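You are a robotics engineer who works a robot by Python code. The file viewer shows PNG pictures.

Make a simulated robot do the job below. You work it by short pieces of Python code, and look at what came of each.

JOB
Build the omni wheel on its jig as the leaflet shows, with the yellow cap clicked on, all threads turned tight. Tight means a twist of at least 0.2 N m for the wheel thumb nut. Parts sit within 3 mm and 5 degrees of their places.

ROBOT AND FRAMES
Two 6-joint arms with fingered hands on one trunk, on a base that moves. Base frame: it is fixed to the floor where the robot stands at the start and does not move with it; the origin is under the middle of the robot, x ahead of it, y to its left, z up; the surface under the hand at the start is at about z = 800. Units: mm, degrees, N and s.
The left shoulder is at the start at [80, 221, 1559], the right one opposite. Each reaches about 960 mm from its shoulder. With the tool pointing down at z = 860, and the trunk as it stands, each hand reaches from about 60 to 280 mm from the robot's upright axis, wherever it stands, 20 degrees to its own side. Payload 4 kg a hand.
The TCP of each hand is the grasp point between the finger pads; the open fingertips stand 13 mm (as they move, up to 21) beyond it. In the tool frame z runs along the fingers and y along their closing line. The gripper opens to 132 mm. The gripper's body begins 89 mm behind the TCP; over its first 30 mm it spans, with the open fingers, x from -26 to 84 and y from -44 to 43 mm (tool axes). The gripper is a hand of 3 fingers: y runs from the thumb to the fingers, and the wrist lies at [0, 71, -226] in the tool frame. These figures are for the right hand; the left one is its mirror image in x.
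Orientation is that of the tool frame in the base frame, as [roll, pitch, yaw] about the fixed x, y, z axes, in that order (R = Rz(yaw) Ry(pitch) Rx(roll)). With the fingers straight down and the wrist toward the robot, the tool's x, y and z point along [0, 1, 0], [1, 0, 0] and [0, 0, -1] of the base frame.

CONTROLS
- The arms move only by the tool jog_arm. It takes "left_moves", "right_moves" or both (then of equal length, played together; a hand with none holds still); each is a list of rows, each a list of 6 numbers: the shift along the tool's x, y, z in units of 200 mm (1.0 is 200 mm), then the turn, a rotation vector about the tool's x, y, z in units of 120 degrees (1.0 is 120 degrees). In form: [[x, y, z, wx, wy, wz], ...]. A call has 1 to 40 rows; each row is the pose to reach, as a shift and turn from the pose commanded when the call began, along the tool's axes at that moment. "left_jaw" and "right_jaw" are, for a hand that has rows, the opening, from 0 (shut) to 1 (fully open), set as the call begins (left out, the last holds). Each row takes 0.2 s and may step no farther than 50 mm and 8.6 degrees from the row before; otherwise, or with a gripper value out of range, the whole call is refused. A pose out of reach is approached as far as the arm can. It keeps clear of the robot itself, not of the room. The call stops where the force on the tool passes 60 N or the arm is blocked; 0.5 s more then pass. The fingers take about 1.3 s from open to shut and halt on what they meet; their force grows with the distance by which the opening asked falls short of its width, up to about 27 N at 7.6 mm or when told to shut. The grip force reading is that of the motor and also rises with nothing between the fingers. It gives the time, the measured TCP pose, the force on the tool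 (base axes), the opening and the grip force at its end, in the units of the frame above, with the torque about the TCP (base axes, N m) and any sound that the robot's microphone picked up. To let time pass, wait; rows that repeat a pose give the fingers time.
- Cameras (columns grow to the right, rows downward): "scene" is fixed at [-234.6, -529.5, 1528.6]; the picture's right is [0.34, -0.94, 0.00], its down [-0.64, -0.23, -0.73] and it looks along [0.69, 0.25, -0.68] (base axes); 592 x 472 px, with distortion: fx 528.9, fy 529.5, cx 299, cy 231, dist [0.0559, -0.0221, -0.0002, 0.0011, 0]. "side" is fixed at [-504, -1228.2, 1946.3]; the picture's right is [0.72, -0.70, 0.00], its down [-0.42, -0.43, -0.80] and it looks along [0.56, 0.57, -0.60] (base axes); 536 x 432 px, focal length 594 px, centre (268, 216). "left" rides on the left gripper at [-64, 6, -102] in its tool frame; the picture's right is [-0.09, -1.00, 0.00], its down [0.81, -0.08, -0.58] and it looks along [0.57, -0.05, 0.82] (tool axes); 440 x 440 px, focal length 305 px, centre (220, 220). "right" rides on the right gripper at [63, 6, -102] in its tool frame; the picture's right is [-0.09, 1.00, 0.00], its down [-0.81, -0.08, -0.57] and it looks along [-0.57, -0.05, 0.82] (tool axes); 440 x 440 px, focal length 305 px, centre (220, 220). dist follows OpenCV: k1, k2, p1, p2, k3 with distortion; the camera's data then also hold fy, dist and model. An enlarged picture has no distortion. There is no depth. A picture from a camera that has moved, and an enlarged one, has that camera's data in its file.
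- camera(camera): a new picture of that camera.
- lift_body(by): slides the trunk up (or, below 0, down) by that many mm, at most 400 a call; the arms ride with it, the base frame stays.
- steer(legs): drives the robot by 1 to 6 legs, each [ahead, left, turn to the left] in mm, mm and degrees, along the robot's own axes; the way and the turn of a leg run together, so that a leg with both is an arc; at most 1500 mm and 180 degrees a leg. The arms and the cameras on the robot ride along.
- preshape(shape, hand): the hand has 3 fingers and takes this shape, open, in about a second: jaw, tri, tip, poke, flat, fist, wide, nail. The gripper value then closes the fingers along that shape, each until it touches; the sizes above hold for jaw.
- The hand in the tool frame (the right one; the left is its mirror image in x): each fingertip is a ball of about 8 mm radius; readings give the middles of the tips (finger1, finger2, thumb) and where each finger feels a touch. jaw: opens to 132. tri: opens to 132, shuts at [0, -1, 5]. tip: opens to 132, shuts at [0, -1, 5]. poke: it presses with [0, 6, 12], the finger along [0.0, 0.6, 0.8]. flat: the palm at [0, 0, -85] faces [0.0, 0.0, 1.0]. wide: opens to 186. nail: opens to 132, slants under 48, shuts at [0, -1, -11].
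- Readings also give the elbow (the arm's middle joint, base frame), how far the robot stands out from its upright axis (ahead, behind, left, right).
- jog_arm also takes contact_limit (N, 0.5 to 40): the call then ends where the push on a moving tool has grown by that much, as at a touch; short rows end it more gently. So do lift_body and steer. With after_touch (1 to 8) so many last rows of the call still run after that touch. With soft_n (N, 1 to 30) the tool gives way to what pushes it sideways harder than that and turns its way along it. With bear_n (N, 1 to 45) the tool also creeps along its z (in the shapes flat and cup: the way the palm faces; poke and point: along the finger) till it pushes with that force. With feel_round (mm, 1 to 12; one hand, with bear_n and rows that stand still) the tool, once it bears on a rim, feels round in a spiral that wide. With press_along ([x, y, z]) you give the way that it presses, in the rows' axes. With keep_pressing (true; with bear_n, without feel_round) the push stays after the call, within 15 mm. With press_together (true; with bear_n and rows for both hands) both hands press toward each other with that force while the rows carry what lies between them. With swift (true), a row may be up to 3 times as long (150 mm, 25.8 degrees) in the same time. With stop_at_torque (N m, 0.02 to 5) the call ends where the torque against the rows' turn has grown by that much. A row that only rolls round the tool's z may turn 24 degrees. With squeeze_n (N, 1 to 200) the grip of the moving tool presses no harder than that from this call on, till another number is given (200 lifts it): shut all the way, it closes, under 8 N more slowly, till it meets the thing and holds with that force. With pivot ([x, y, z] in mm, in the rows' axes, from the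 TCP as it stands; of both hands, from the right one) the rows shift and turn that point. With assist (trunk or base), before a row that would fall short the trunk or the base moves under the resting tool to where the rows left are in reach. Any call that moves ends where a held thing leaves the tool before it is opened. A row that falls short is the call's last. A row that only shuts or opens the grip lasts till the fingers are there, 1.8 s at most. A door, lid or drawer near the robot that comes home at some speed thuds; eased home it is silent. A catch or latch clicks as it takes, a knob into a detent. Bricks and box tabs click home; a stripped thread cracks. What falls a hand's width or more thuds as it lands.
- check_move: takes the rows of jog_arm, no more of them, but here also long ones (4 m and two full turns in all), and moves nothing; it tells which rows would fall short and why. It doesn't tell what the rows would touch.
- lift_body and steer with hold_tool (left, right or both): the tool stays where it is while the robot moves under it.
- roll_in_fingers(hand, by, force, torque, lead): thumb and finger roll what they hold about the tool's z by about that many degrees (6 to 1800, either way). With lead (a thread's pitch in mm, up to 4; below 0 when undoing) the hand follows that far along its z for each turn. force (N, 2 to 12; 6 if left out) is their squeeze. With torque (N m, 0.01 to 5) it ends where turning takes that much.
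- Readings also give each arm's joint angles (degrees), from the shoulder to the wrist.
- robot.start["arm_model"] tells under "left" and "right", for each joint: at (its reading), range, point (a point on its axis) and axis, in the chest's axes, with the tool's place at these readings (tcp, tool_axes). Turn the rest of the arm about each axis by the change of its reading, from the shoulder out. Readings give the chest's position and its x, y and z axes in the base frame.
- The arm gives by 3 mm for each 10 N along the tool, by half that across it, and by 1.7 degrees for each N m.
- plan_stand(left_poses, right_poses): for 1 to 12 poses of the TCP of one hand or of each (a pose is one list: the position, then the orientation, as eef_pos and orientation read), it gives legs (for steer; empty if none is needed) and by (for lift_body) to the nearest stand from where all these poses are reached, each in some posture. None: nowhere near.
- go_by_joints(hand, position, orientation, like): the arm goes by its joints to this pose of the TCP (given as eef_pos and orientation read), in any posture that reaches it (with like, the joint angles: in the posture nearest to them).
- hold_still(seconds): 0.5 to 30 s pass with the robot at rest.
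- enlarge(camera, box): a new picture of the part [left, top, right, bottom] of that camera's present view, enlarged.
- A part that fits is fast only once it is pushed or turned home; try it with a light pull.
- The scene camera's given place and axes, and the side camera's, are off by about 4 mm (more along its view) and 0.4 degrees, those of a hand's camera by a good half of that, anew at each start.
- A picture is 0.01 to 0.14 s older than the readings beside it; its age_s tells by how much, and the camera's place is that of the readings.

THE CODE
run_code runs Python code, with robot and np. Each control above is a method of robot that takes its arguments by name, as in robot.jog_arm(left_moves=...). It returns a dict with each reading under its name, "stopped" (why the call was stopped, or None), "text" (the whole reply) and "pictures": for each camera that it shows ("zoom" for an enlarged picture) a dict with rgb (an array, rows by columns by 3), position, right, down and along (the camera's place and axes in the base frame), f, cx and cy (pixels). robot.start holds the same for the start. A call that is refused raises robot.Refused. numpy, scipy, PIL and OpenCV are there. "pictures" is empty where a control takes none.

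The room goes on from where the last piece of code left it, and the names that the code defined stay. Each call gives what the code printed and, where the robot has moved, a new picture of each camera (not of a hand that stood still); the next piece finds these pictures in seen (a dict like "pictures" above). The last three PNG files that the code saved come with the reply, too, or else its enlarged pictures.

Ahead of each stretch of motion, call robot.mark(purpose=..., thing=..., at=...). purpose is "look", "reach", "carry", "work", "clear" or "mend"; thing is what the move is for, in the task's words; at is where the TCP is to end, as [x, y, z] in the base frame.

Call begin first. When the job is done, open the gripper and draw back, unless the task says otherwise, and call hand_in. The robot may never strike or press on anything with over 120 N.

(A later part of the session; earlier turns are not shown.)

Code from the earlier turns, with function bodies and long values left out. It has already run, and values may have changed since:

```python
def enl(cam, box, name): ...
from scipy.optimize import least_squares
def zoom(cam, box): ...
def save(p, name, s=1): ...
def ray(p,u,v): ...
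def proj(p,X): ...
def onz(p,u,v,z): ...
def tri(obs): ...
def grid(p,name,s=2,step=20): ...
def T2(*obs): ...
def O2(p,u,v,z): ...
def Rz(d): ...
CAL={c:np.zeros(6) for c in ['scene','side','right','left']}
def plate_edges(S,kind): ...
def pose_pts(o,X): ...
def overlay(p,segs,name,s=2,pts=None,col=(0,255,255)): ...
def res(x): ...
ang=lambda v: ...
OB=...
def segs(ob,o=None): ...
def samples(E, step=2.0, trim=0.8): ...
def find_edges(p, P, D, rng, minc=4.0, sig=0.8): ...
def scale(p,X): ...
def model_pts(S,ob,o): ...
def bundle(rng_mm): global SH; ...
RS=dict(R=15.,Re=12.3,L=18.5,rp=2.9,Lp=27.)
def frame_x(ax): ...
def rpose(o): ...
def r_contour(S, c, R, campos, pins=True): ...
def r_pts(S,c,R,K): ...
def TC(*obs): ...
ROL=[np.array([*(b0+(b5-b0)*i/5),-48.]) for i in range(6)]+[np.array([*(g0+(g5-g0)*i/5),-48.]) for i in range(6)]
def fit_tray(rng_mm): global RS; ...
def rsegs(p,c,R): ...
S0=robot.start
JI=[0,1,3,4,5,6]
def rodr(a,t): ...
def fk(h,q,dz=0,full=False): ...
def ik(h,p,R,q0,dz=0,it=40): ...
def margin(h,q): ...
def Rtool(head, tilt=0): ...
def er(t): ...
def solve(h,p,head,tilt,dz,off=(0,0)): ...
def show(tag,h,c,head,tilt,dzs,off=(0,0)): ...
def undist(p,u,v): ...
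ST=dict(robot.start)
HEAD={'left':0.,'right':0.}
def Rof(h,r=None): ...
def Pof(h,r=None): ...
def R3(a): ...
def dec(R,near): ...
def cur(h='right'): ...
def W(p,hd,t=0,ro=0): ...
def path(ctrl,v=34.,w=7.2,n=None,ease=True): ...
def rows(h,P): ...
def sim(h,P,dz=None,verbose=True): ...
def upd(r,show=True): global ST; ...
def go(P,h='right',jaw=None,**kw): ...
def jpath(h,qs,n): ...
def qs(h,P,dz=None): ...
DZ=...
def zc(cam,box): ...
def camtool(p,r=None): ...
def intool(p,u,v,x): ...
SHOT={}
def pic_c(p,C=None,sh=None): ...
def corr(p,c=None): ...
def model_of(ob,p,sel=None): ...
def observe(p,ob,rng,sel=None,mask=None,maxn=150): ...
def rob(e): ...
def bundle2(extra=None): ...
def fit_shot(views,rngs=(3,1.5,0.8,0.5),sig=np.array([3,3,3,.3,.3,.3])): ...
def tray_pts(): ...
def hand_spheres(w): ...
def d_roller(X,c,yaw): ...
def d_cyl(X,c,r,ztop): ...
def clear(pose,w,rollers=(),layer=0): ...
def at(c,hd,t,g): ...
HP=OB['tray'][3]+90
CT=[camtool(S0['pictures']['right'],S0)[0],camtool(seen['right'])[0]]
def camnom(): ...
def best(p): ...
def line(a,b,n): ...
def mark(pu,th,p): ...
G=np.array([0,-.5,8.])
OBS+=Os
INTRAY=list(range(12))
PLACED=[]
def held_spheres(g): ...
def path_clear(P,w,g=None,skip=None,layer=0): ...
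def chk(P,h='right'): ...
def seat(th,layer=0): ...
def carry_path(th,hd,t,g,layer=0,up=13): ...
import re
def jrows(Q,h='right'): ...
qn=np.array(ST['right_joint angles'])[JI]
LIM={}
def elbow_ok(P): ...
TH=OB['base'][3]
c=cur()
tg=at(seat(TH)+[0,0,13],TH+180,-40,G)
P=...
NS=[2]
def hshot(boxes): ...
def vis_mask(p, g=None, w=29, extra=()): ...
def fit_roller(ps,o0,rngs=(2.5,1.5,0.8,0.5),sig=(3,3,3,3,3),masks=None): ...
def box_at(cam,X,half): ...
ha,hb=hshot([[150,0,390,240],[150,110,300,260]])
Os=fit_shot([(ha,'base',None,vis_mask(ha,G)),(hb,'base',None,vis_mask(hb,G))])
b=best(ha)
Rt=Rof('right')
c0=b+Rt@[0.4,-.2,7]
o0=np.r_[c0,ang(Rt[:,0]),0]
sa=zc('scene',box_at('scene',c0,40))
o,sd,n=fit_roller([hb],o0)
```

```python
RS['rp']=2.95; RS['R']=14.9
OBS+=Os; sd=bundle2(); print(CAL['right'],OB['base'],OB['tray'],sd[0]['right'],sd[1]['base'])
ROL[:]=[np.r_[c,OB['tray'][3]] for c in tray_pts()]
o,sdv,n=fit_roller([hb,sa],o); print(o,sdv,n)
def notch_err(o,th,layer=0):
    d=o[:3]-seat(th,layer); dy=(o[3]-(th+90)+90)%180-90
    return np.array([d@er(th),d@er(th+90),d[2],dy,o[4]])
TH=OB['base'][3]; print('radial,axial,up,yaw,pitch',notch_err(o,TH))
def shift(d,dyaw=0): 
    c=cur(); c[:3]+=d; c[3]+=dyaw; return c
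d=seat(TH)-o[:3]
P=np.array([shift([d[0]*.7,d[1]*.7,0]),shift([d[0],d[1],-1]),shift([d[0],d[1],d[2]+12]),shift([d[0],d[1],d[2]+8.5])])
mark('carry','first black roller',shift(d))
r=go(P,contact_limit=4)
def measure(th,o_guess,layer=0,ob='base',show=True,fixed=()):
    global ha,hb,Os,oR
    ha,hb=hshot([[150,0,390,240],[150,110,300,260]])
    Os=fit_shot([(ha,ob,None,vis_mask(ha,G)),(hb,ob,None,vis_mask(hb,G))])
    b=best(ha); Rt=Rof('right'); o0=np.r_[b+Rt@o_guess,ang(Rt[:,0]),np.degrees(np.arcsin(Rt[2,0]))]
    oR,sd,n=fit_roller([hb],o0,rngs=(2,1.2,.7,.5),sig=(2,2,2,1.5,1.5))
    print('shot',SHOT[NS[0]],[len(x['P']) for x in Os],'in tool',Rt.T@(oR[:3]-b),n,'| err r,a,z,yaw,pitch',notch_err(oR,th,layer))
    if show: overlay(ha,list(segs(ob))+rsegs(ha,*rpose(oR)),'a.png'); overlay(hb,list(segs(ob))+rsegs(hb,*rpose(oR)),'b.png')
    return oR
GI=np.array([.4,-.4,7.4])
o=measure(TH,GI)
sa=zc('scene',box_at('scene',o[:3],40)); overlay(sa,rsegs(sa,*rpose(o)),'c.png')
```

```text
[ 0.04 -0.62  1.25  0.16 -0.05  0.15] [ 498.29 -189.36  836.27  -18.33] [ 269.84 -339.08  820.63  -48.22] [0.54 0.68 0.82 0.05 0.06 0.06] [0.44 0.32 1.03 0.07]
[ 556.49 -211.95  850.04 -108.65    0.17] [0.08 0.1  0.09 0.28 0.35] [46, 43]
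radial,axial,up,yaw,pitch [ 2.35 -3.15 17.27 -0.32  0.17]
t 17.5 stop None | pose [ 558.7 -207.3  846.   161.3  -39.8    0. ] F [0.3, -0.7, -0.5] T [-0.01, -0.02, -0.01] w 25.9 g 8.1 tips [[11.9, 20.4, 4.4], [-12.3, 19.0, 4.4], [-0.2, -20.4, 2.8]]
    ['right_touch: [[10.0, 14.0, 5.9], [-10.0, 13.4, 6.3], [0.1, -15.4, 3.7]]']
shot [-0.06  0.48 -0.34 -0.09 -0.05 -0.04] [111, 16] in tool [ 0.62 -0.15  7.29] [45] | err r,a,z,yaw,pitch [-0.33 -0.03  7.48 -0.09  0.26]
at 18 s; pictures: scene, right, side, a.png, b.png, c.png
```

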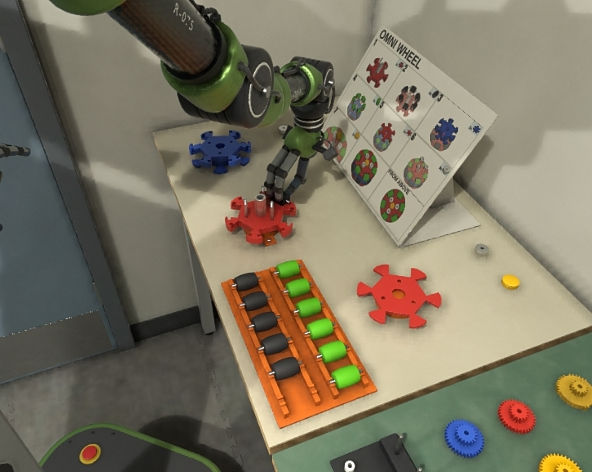

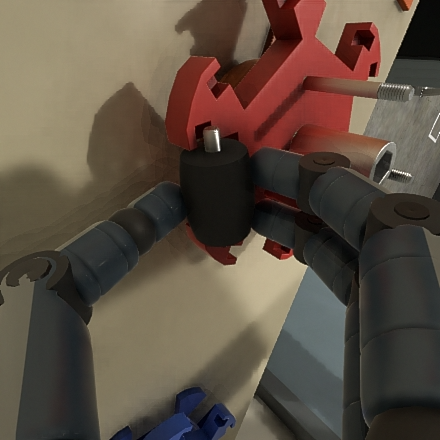

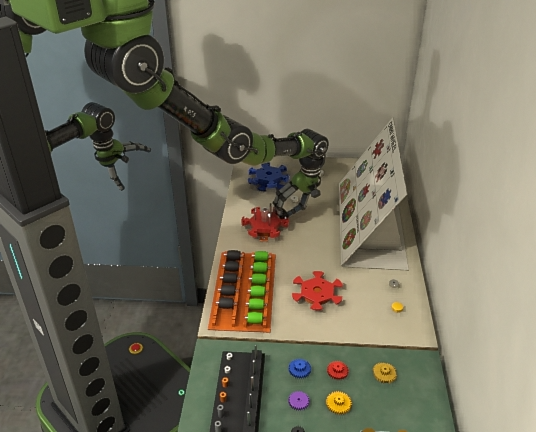

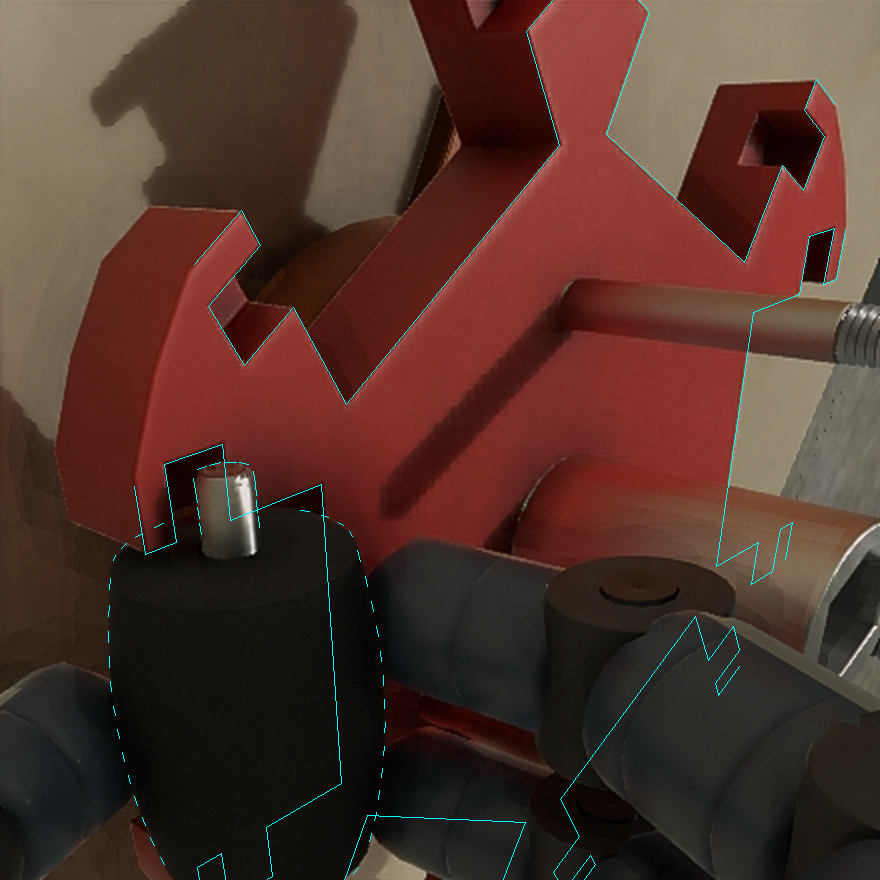

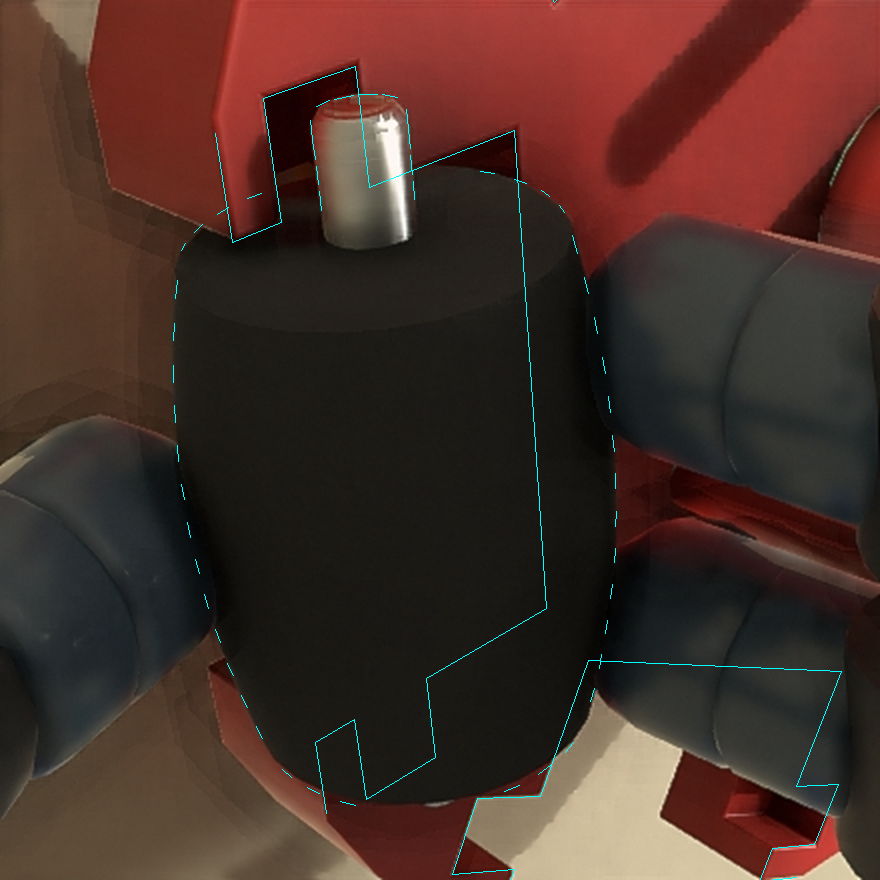

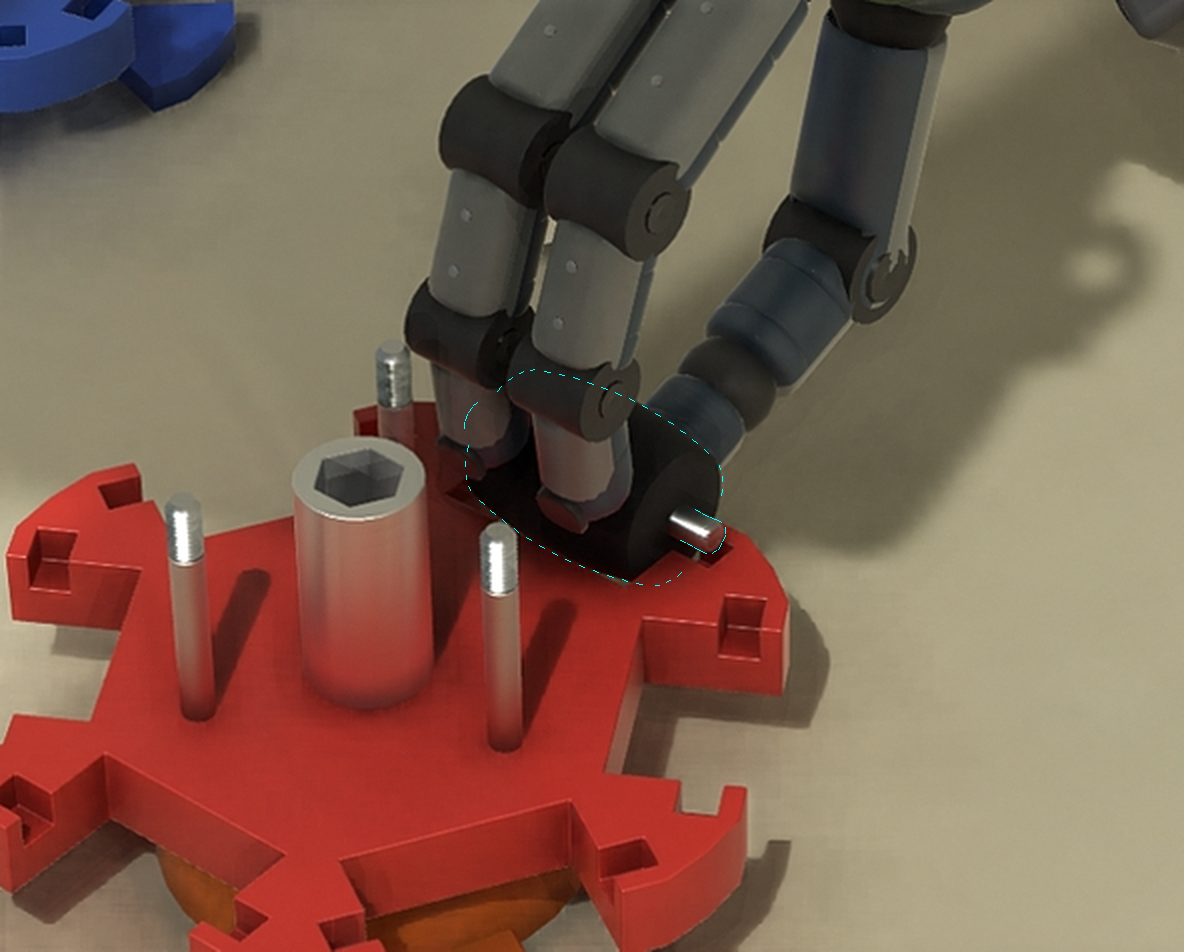

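```python
d=seat(TH)-o[:3]
P=np.array([shift([d[0],d[1],d[2]*f]) for f in (.35,.7,.95)])
r=go(P,contact_limit=4)
o=measure(TH,GI,show=False)
if notch_err(o,TH)[2]<2:
    mark('clear','first black roller',cur())
    r=upd(robot.jog_arm(right_moves=[[0]*6],right_jaw=34/132))
    o=measure(TH,GI)
```

```text
t 18.6 stop None | pose [ 559.8 -208.1  839.7  161.3  -39.8    0. ] F [0.1, 0.1, -0.6] T [-0.03, 0.01, -0.01] w 25.9 g 8.2 tips [[11.9, 20.4, 4.4], [-12.3, 19.0, 4.4], [-0.2, -20.4, 2.8]]
    ['right_touch: [[9.9, 14.3, 6.4], [-9.5, 13.0, 5.8], [-0.1, -15.2, 3.8]]']
shot [ 0.14  0.83 -0.34 -0.05 -0.04 -0.12] [116, 24] in tool [ 0.49 -0.25  7.92] [38] | err r,a,z,yaw,pitch [-0.57  0.46  0.49 -0.04  0.41]
t 19.7 stop None | pose [ 559.9  -208.1   839.7   161.32  -39.8     0.13] F [-0.5, -0.5, -0.4] T [0.02, -0.02, -0.02] w 33.9 g 0.0 tips [[12.3, 24.3, 4.9], [-11.8, 25.3, 5.1], [-0.1, -25.1, 3.8]]
shot [ 0.06  0.89 -0.29 -0.04 -0.04 -0.12] [113, 24] in tool [ 0.61 -1.25  8.08] [48] | err r,a,z,yaw,pitch [ 0.1   0.27 -0.25  0.7   0.13]
at 20 s; pictures: scene, right, side, a.png, b.png
```

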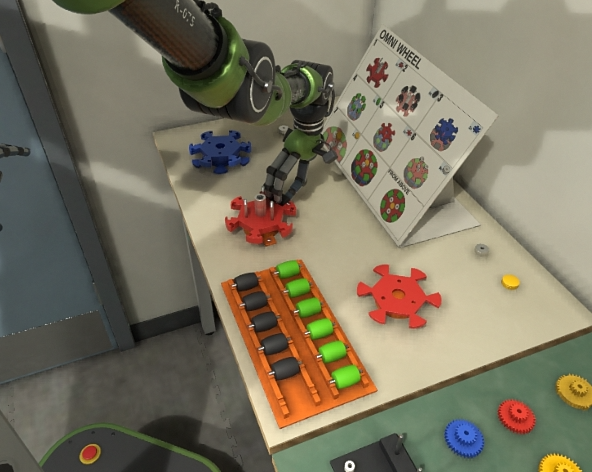

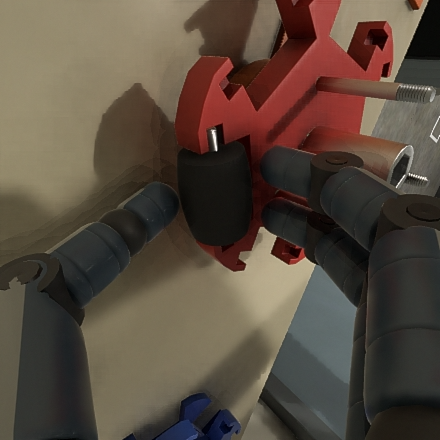

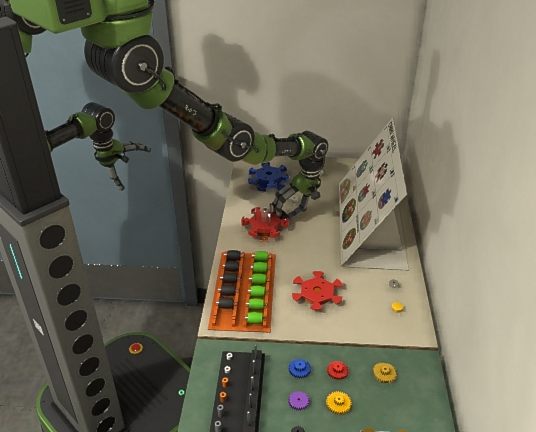

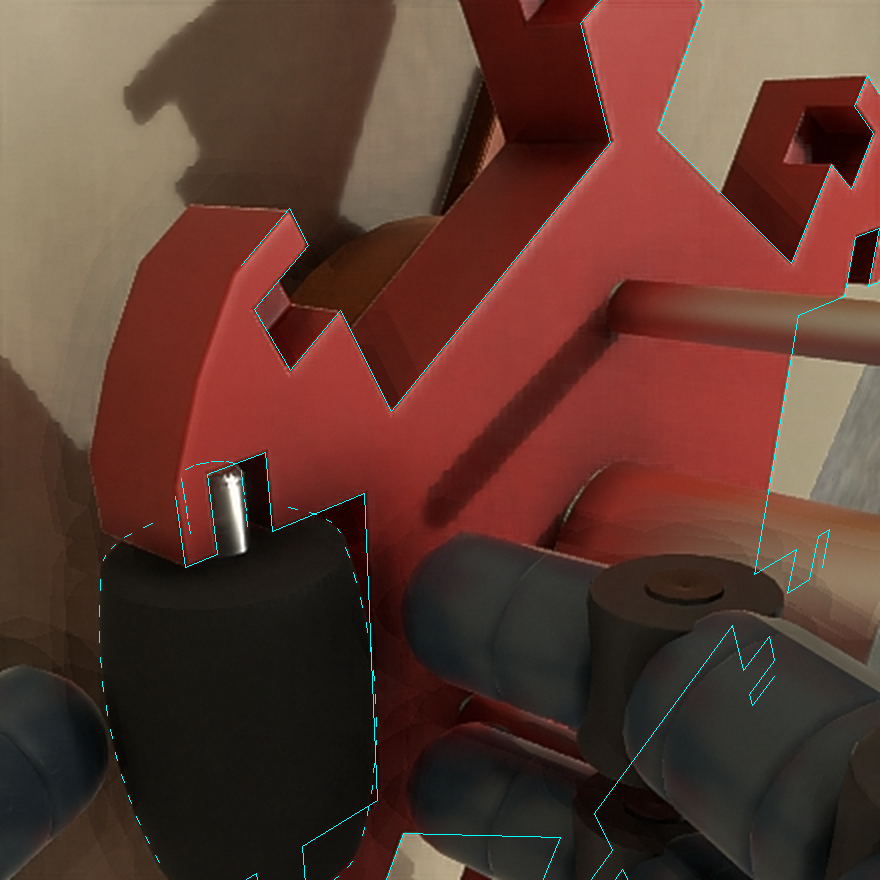

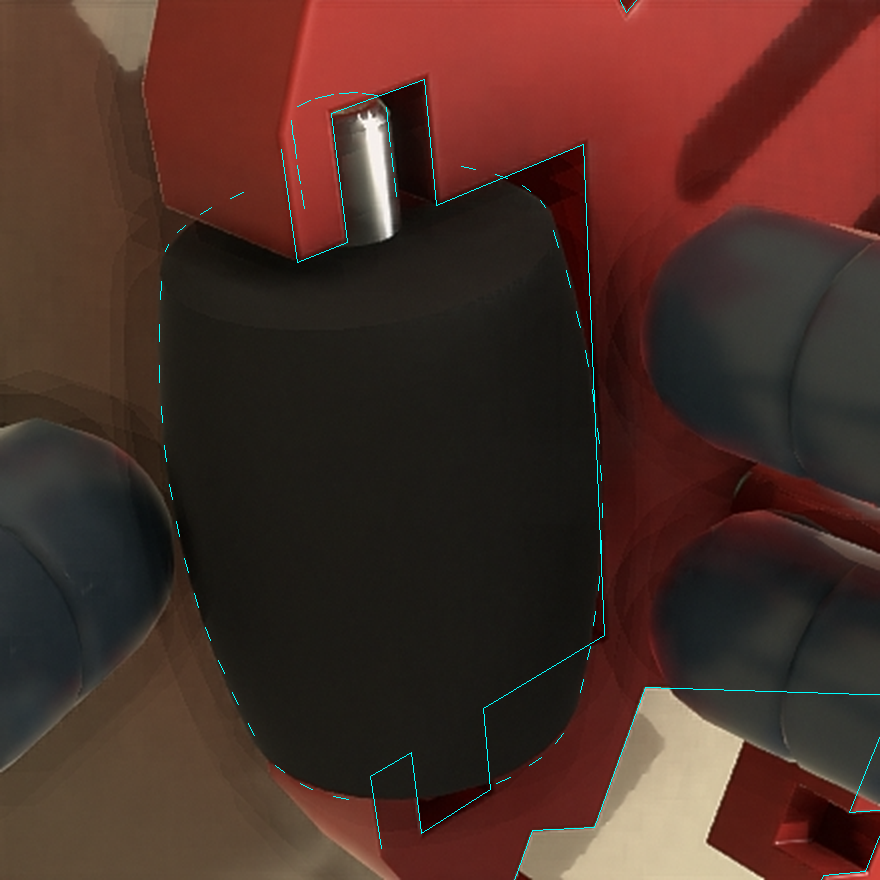

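```python
OBS+=Os
PLACED.append((seat(TH),TH+90))
def retreat_ctrl(dy=-1.5,back=22):
    c=cur(); R=Rof('right'); a=c.copy(); a[:3]+=R@[0,dy,-3]; b=c.copy(); b[:3]+=R@[0,dy,-back*.5]; d=c.copy(); d[:3]+=R@[0,dy,-back]+[0,0,6]
    return [c,a,b,d]
rc=retreat_ctrl()
P=path(rc+[rc[-1]+[0,-10,35,-3,0,0],W((480,-300,905),125,-30)],v=26)
print(path_clear(P,34)); sim('right',P)
if chk(P):
    mark('clear','first black roller',P[-1]); r=go(P)
    mark('reach','second black roller',cur())
    r=upd(robot.steer(legs=[[0,125,0]],hold_tool='right')); print(r['text'])
```

```text
[ 4 12 23 29 34 33 40 49 54]
right rows 9 min margin 9 err 0.0 maxstep 13 q end [  16.   10.   88.   -6.  -90. -141.]
t 22.1 stop None | pose [ 479.3  -299.7   904.4   125.32  -30.1    -0.23] F [-0.5, -0.1, -0.6] T [0.03, -0.01, 0.01] w 34.3 g 0.1 tips [[12.3, 24.3, 4.9], [-11.8, 25.3, 5.1], [-0.1, -25.1, 3.8]]
t 25.3 stop None | pose [ 478.7  -303.4   903.3   125.36  -30.1    -0.12] F [0.6, -0.7, 0.3] T [0.04, 0.02, -0.01] w 34.3 g 0.0 tips [[12.3, 24.3, 4.9], [-11.8, 25.3, 5.1], [-0.1, -25.1, 3.8]]
time_s: 25.3
left_eef_pos: [325.1, 368.7, 906.1]
left_orientation: [140.1, 0.1, 93.2]
left_ft_force: [0.0, 0.9, 0.0]
left_wrist_torque: [0.0, -0.01, 0.01]
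left_width: 132.2
left_grasp_force: 0.0
left_shape: jaw
left_fingertips: [[-12.5, 73.8, 4.4], [12.0, 73.4, 5.5], [-0.3, -75.4, 4.1]]
left_joint angles: [8.5, -35.4, 0.0, 125.7, 0.2, -90.5, -5.4]
left_elbow: [-103.3, 314.0, 1158.4]
right_eef_pos: [478.7, -303.4, 903.3]
right_orientation: [149.9, 0.1, -144.7]
right_ft_force: [0.6, -0.7, 0.3]
right_wrist_torque: [0.04, 0.02, -0.01]
right_width: 34.3
right_grasp_force: 0.0
right_shape: jaw
right_fingertips: [[12.3, 24.3, 4.9], [-11.8, 25.3, 5.1], [-0.1, -25.1, 3.8]]
right_joint angles: [30.0, 17.5, 0.0, 77.7, -4.0, -86.0, -155.2]
right_elbow: [207.8, -174.1, 1141.7]
trunk travel left (down, up): [-741.0, 99.0]
robot x, y, heading: [0.9, 120.7, -0.0]
stands out: [569.0, 290.0, 301.0, 533.0]
chest position: [1.8, 118.8, 1488.6]
chest axes: [[1.0, 0.0013, -0.0012], [-0.0012, 1.0, 0.0012], [0.0012, -0.0012, 1.0]]
at 25 s; pictures: scene, right, left, side
```

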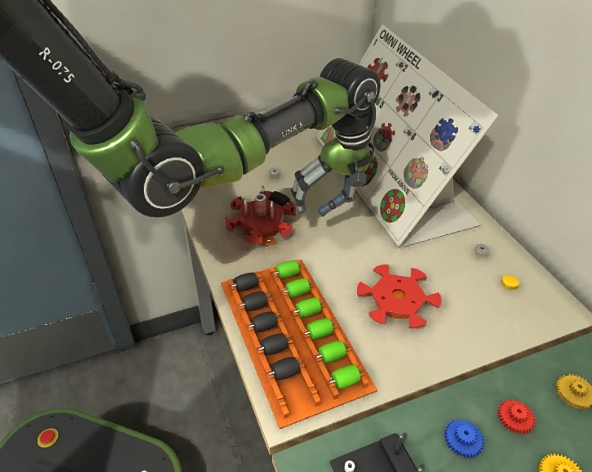

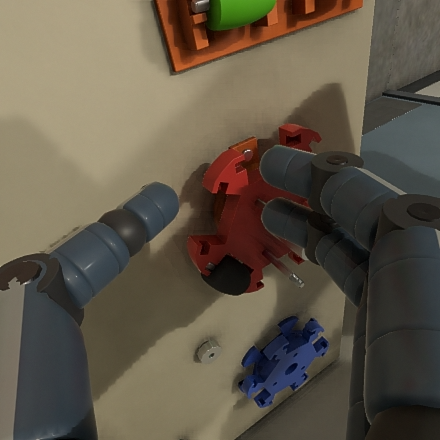

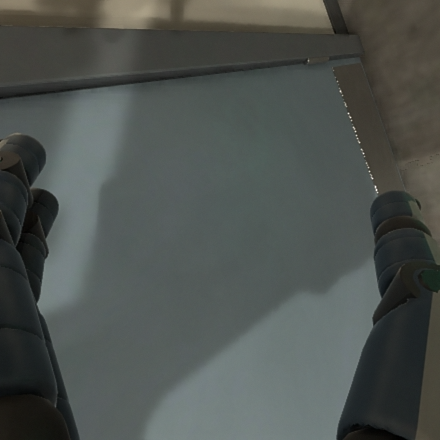

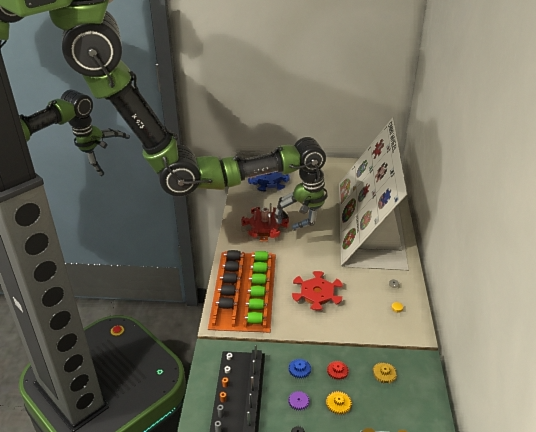

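```python
OFF=np.array([1.1,121.])
ha,hb=hshot([[170,105,340,305],[225,305,340,420]])
Os=fit_shot([(ha,'base',None,vis_mask(ha,None,34)),(hb,'blue',None,vis_mask(hb,None,34))]); print(SHOT[NS[0]],CT[-1],best(ha)-Pof('right'))
overlay(ha,list(segs('base'))+rsegs(ha,*rpose(np.r_[seat(TH),TH+90])),'a.png')
def hover_pose(i,hd,back=30):
    tg=at(ROL[i][:3],hd,-15,G); h=tg.copy(); h[:3]-=R3(tg[3:])[:,2]*back; return h,tg
hv,tg=hover_pose(4,HP); c=cur()
P=path([c,W((380,-360,900),95,-22),hv+[15,-12,35,3,0,0],hv+[-3,-3,15,0,0,0],hv])
print(path_clear(P,35),elbow_ok(P)); sim('right',P); print(chk(P))
```

```text
[ 0.64 -0.3   0.76  0.02  0.04 -0.04] [  63.34    4.53 -103.84] [ 0.8  -0.61 -0.02]
[60 71 69 66 60 56 47 45 39 39 39 38 33 26 19] 15.804926053342108
right rows 15 min margin 18 err 0.0 maxstep 4 q end [  67.  -16.  108.  -24.  -84. -108.]
True
at 25 s; pictures: scene, side, a.png
```

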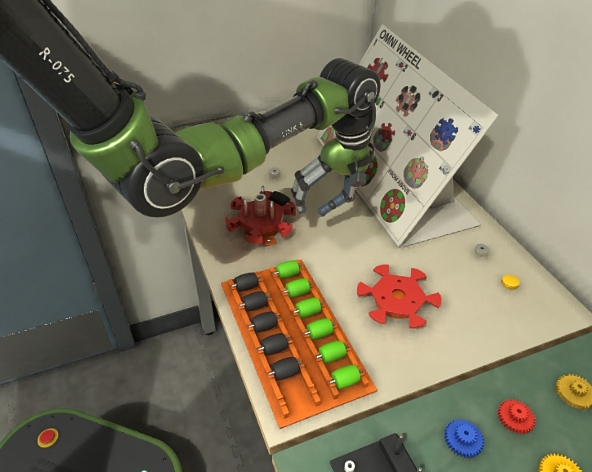

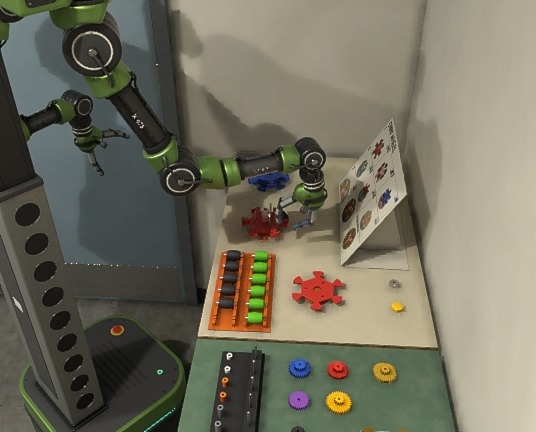

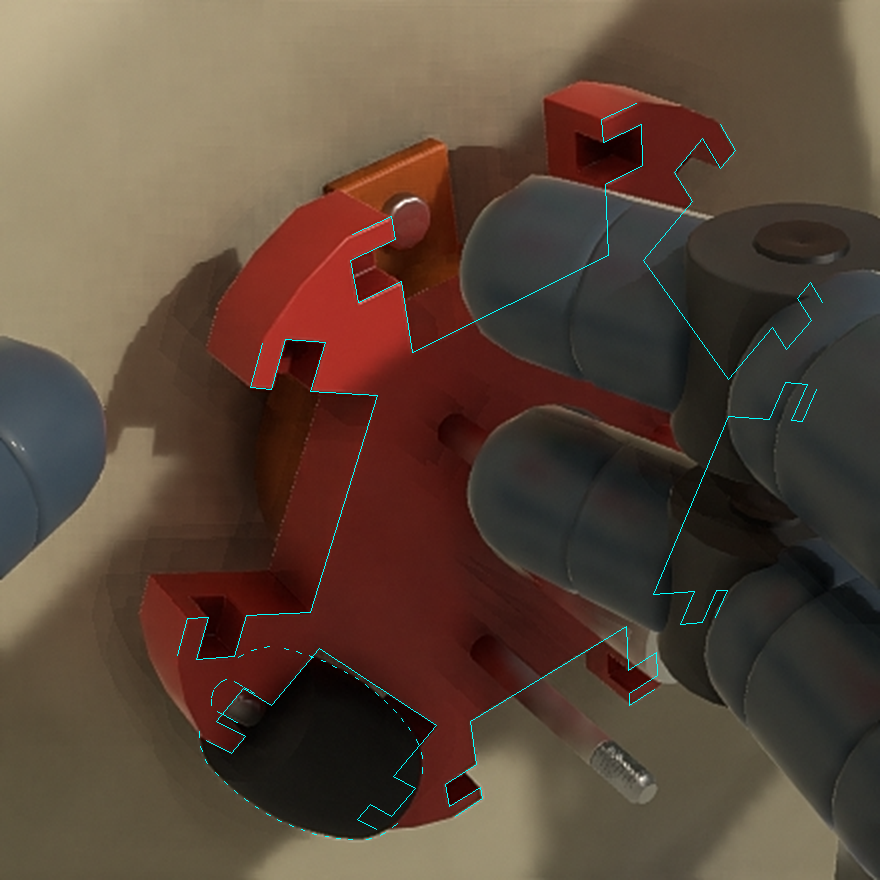

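```python
OBS+=Os; BIAS=best(ha)-Pof('right')
def unb(p): q=np.array(p,float); q[...,:3]-=BIAS; return q
def tray_shot(w=35):
    global ha,BIAS,Os
    ha,=hshot([[130,40,430,340]])
    Os=fit_shot([(ha,'tray',list(INTRAY),vis_mask(ha,None,w))]); BIAS=best(ha)-Pof('right')
    print('tray shot',SHOT[NS[0]],len(Os[0]['P']),'bias',BIAS)
    overlay(ha,sum([rsegs(ha,*rpose(ROL[i])) for i in INTRAY],[]),'c.png')
def grab(i,hd,name):
    global BIAS
    tray_shot(); OBS.extend(Os)
    hv,tg=hover_pose(i,hd); print('hover error',cur()+np.r_[BIAS,0,0,0]-hv)
    assert np.abs(BIAS).max()<3.5
    mid=tg.copy(); mid[:3]-=R3(tg[3:])[:,2]*18
    r=go(path([cur(),unb(mid),unb(tg)],n=4),contact_limit=6)
    assert not r['stopped']
    r=upd(robot.jog_arm(right_moves=[[0]*6],right_jaw=0,squeeze_n=8))
    assert 24<ST['right_width']<31
    BIAS=np.clip(tg[:3]-Pof('right'),-1.5,1.5)*0.6
    INTRAY.remove(i)
mark('reach','second black roller',tg)
r=go(P,jaw=35/132)
grab(4,HP,'second black roller')
TH=OB['base'][3]+300
P,tg=carry_path(TH,TH-180,-40,GI,up=18); print(path_clear(P,27,GI),elbow_ok(P)); sim('right',P); print(chk(P))
```

```text
t 29.4 stop None | pose [ 184.1 -361.4  857.6   41.7  -15.2   -0. ] F [0.1, -0.1, -0.6] T [-0.02, 0.05, 0.02] w 35.8 g 0.0 tips [[11.9, 25.0, 5.1], [-12.0, 26.6, 4.9], [-0.3, -25.8, 4.2]]
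tray shot [ 0.35 -1.31 -0.73 -0.06 -0.26  0.26] 150 bias [-0.28  1.25  0.19]
hover error [ 1.3   3.31  0.33 -0.11 -0.2  -0.  ]
t 31.1 stop None | pose [ 189.  -360.9  828.9   41.7  -15.2   -0. ] F [0.1, -0.5, -0.5] T [0.04, 0.02, 0.02] w 35.8 g 0.1 tips [[11.9, 25.0, 5.1], [-12.0, 26.6, 4.9], [-0.3, -25.8, 4.2]]
t 32.5 stop None | pose [ 188.8 -360.9  828.9   41.7  -15.2   -0. ] F [0.9, 0.3, 0.4] T [0.01, 0.02, 0.05] w 24.2 g 7.9 tips [[11.9, 20.4, 4.5], [-11.7, 19.8, 5.0], [0.5, -21.4, 4.0]]
    ['right_touch: [[9.8, 13.9, 7.6], [-10.7, 13.5, 7.5], [0.1, -14.5, 3.7]]']
[11 20 22 32 35 34 36 37 37 47 31 17  6 -2] 12.838935684884676
right rows 14 min margin 22 err 0.0 maxstep 8 q end [  28.   22.   61.    0.  -83. -130.]
True
at 33 s; pictures: scene, right, side, c.png
```

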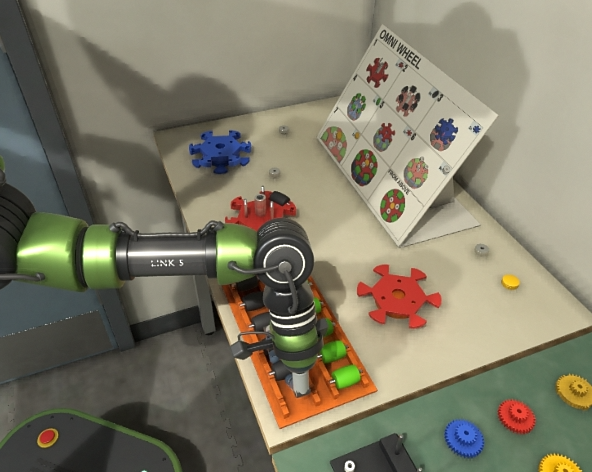

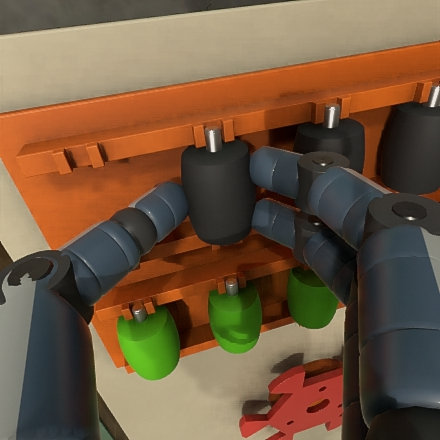

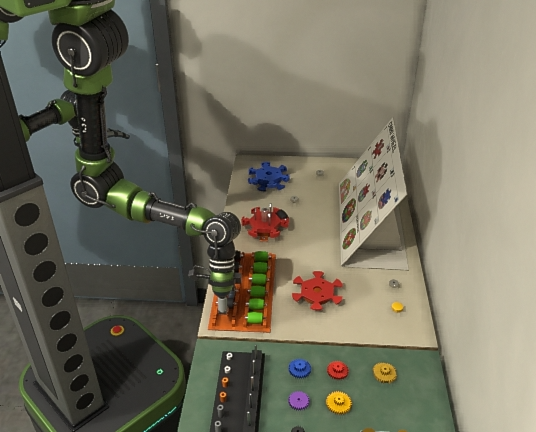

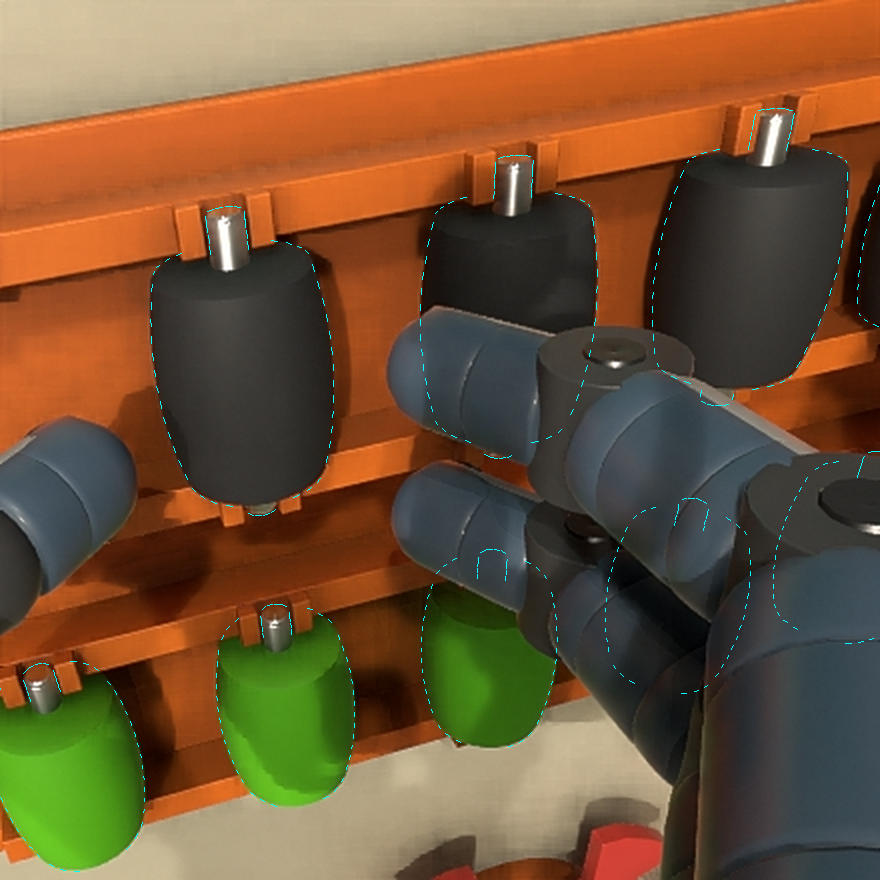

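```python
def insert(th,name,layer=0,ob='base'):
    global BIAS
    o=measure(th,GI,layer,ob,show=False); OBS.extend(Os); e=notch_err(o,th,layer)
    assert abs(e[0])<6 and abs(e[1])<6 and abs(e[3])<3 and 10<e[2]<26
    d=seat(th,layer)-o[:3]; dy=-e[3]*0.6 if abs(e[3])>0.5 else 0
    P=np.array([shift([d[0]*.8,d[1]*.8,-1],dy*.8),shift([d[0],d[1],min(-2,d[2]+13)],dy)]+[shift([d[0],d[1],d[2]+z],dy) for z in (9,5.5,2.7,0.6)])
    mark('carry',name,P[-1]); r=go(P,contact_limit=4)
    o=measure(th,GI,layer,ob,show=True); e=notch_err(o,th,layer)
    if e[2]<2.2 and abs(e[0])<1.5 and abs(e[1])<1.6 and abs(e[4])<3:
        mark('clear',name,cur())
        upd(robot.jog_arm(right_moves=[[0]*6],right_jaw=35/132))
        o=measure(th,GI+[0,-.8,.5],layer,ob,show=True); e=notch_err(o,th,layer); BIAS=best(ha)-Pof('right')
        PLACED.append((seat(th,layer),th+90)); return True
    print('NOT SEATED'); return False
mark('carry','second black roller',tg)
P,tg=carry_path(TH,TH-180,-40,GI-Rtool(TH-180,-40).T@(-BIAS),up=18)
r=go(P)
insert(TH,'second black roller')
```

```text
t 36.6 stop None | pose [ 509.1  -253.6   852.4   101.43  -39.7     0.26] F [0.1, -0.2, -1.1] T [0.02, 0.01, -0.01] w 23.7 g 8.1 tips [[11.6, 19.6, 5.4], [-11.4, 19.9, 5.3], [0.5, -21.4, 4.0]]
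    ['right_touch: [[10.0, 14.4, 7.0], [-9.3, 13.9, 7.4], [-0.2, -14.0, 4.2]]']
shot [ 0.17  0.2   0.17  0.14 -0.   -0.25] [116, 9] in tool [ 0.29 -0.28  9.3 ] [49] | err r,a,z,yaw,pitch [-0.43 -1.15 13.2   0.55  0.12]
t 38.3 stop None | pose [ 511.5  -252.7   843.3   101.43  -39.8     0.26] F [-0.4, -1.4, 1.1] T [0.0, 0.02, 0.01] w 23.7 g 7.4 tips [[11.6, 19.6, 5.4], [-11.4, 19.9, 5.3], [0.5, -21.4, 4.0]]
    ['right_touch: [[9.9, 14.6, 7.1], [-10.2, 13.8, 7.7], [-0.1, -14.8, 3.2]]']
shot [-0.55  0.96  0.28  0.1   0.02 -0.26] [111, 14] in tool [ 0.34 -0.48  9.36] [47] | err r,a,z,yaw,pitch [-0.53  0.52  2.25  0.33  0.08]
NOT SEATED
at 38 s; pictures: scene, right, side, a.png, b.png
```

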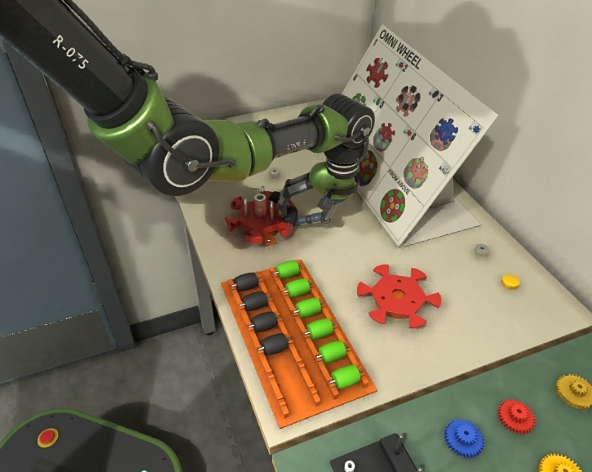

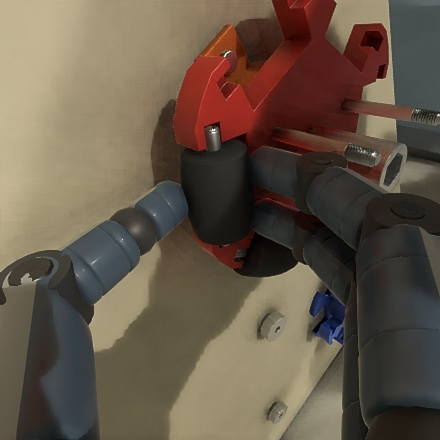

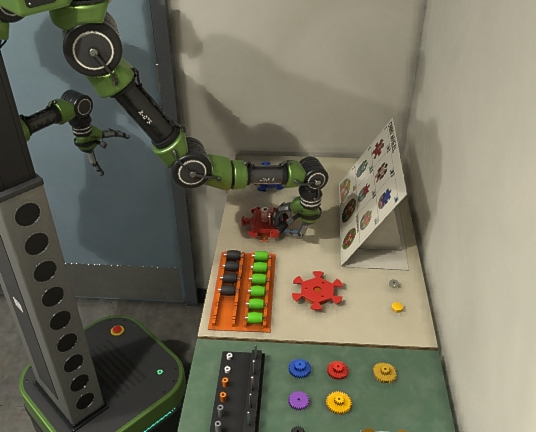

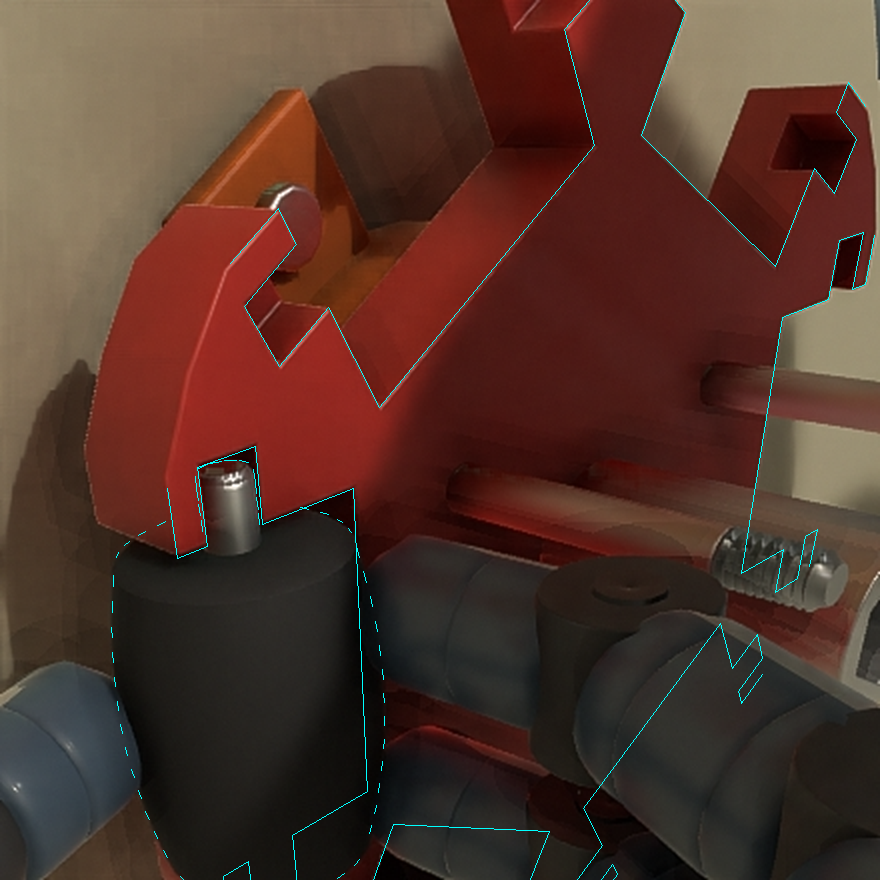

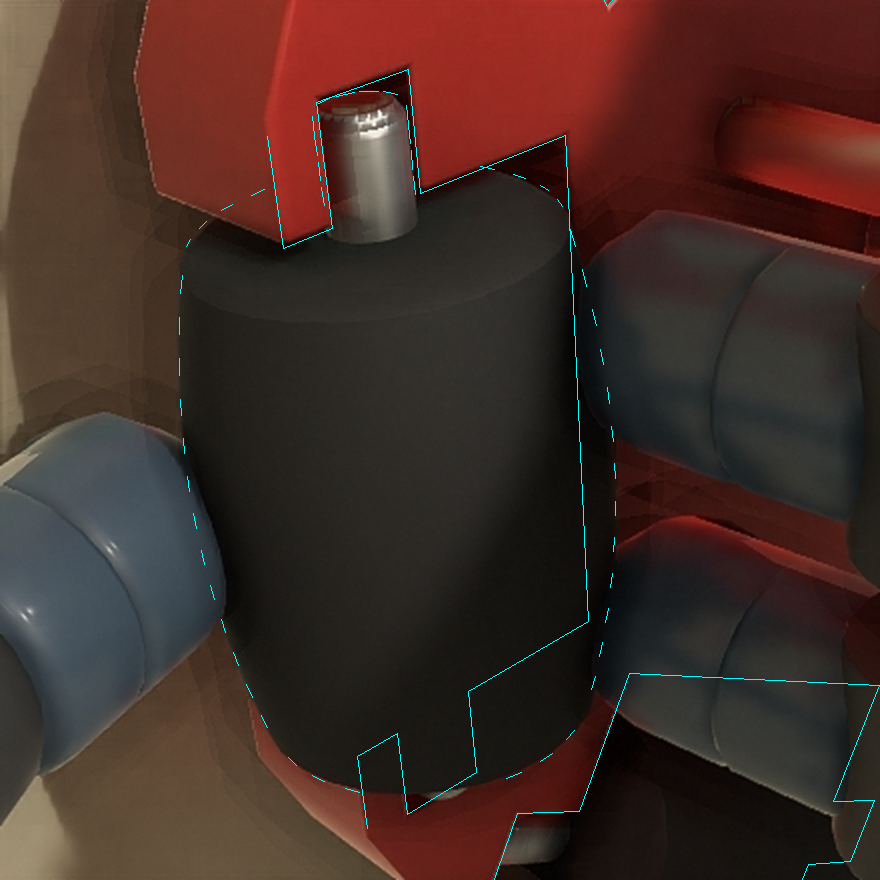

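```python
mark('clear','second black roller',cur())
r=go(np.array([shift(0.5*er(TH)+[0,0,-1.6])]*3),jaw=35/132)
GI=np.array([.3,-.4,8.3]); G=np.array([0,-.5,7.2])
o=measure(TH,GI+[0,-.8,.5]); BIAS=best(ha)-Pof('right'); PLACED.append((seat(TH),TH+90))
def to_tray(i,hd,via=None):
    rc=retreat_ctrl(dy=-1.0); hv,tg=hover_pose(i,hd); hv=unb(hv); c=rc[-1]
    zt=max(895,c[2]+25)
    a=c.copy(); a[2]=zt; a[:2]+=(hv[:2]-c[:2])*0.08
    m=c+(hv-c)*0.55; m[2]=zt+5
    e=hv+(c-hv)*0.06; e[2]=hv[2]+32
    f=hv.copy(); f[:3]-=R3(hv[3:])[:,2]*14
    return path(rc+[a]+([m] if via is None else via)+[e,f,hv]),tg
P,tg=to_tray(3,HP); print(path_clear(P,35),elbow_ok(P)); sim('right',P); print(chk(P)); print(P[:5]-cur())
```

```text
t 39.4 stop None | pose [ 511.5  -253.    840.7   101.43  -39.7     0.26] F [1.4, -1.0, -0.1] T [-0.02, -0.02, -0.01] w 34.5 g 0.1 tips [[12.2, 26.2, 6.1], [-12.1, 25.0, 5.2], [-0.1, -26.3, 4.1]]
shot [ 0.17  0.92 -0.14  0.16  0.01 -0.15] [115, 19] in tool [ 0.71 -1.19  9.26] [45] | err r,a,z,yaw,pitch [ 0.04  0.12 -0.15  0.28  0.43]
[ 7 17 26 42 41 41 37 43 41 38 30 26 19] 7.8629482420563015
right rows 13 min margin 21 err 0.0 maxstep 12 q end [ 57. -17. 109. -25. -88. -99.]
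True
[[  1.4   -6.71   7.39   0.     0.     0.  ]
 [ -2.9  -15.01  28.44  -0.01   0.01  -0.  ]
 [-29.62 -21.54  46.94  -3.47   1.44  -0.02]
 [-61.1  -28.33  53.3   -9.92   4.11  -0.04]
 [-90.79 -34.72  55.82 -16.52   6.84  -0.07]]
at 39 s; pictures: scene, right, side, a.png, b.png
```

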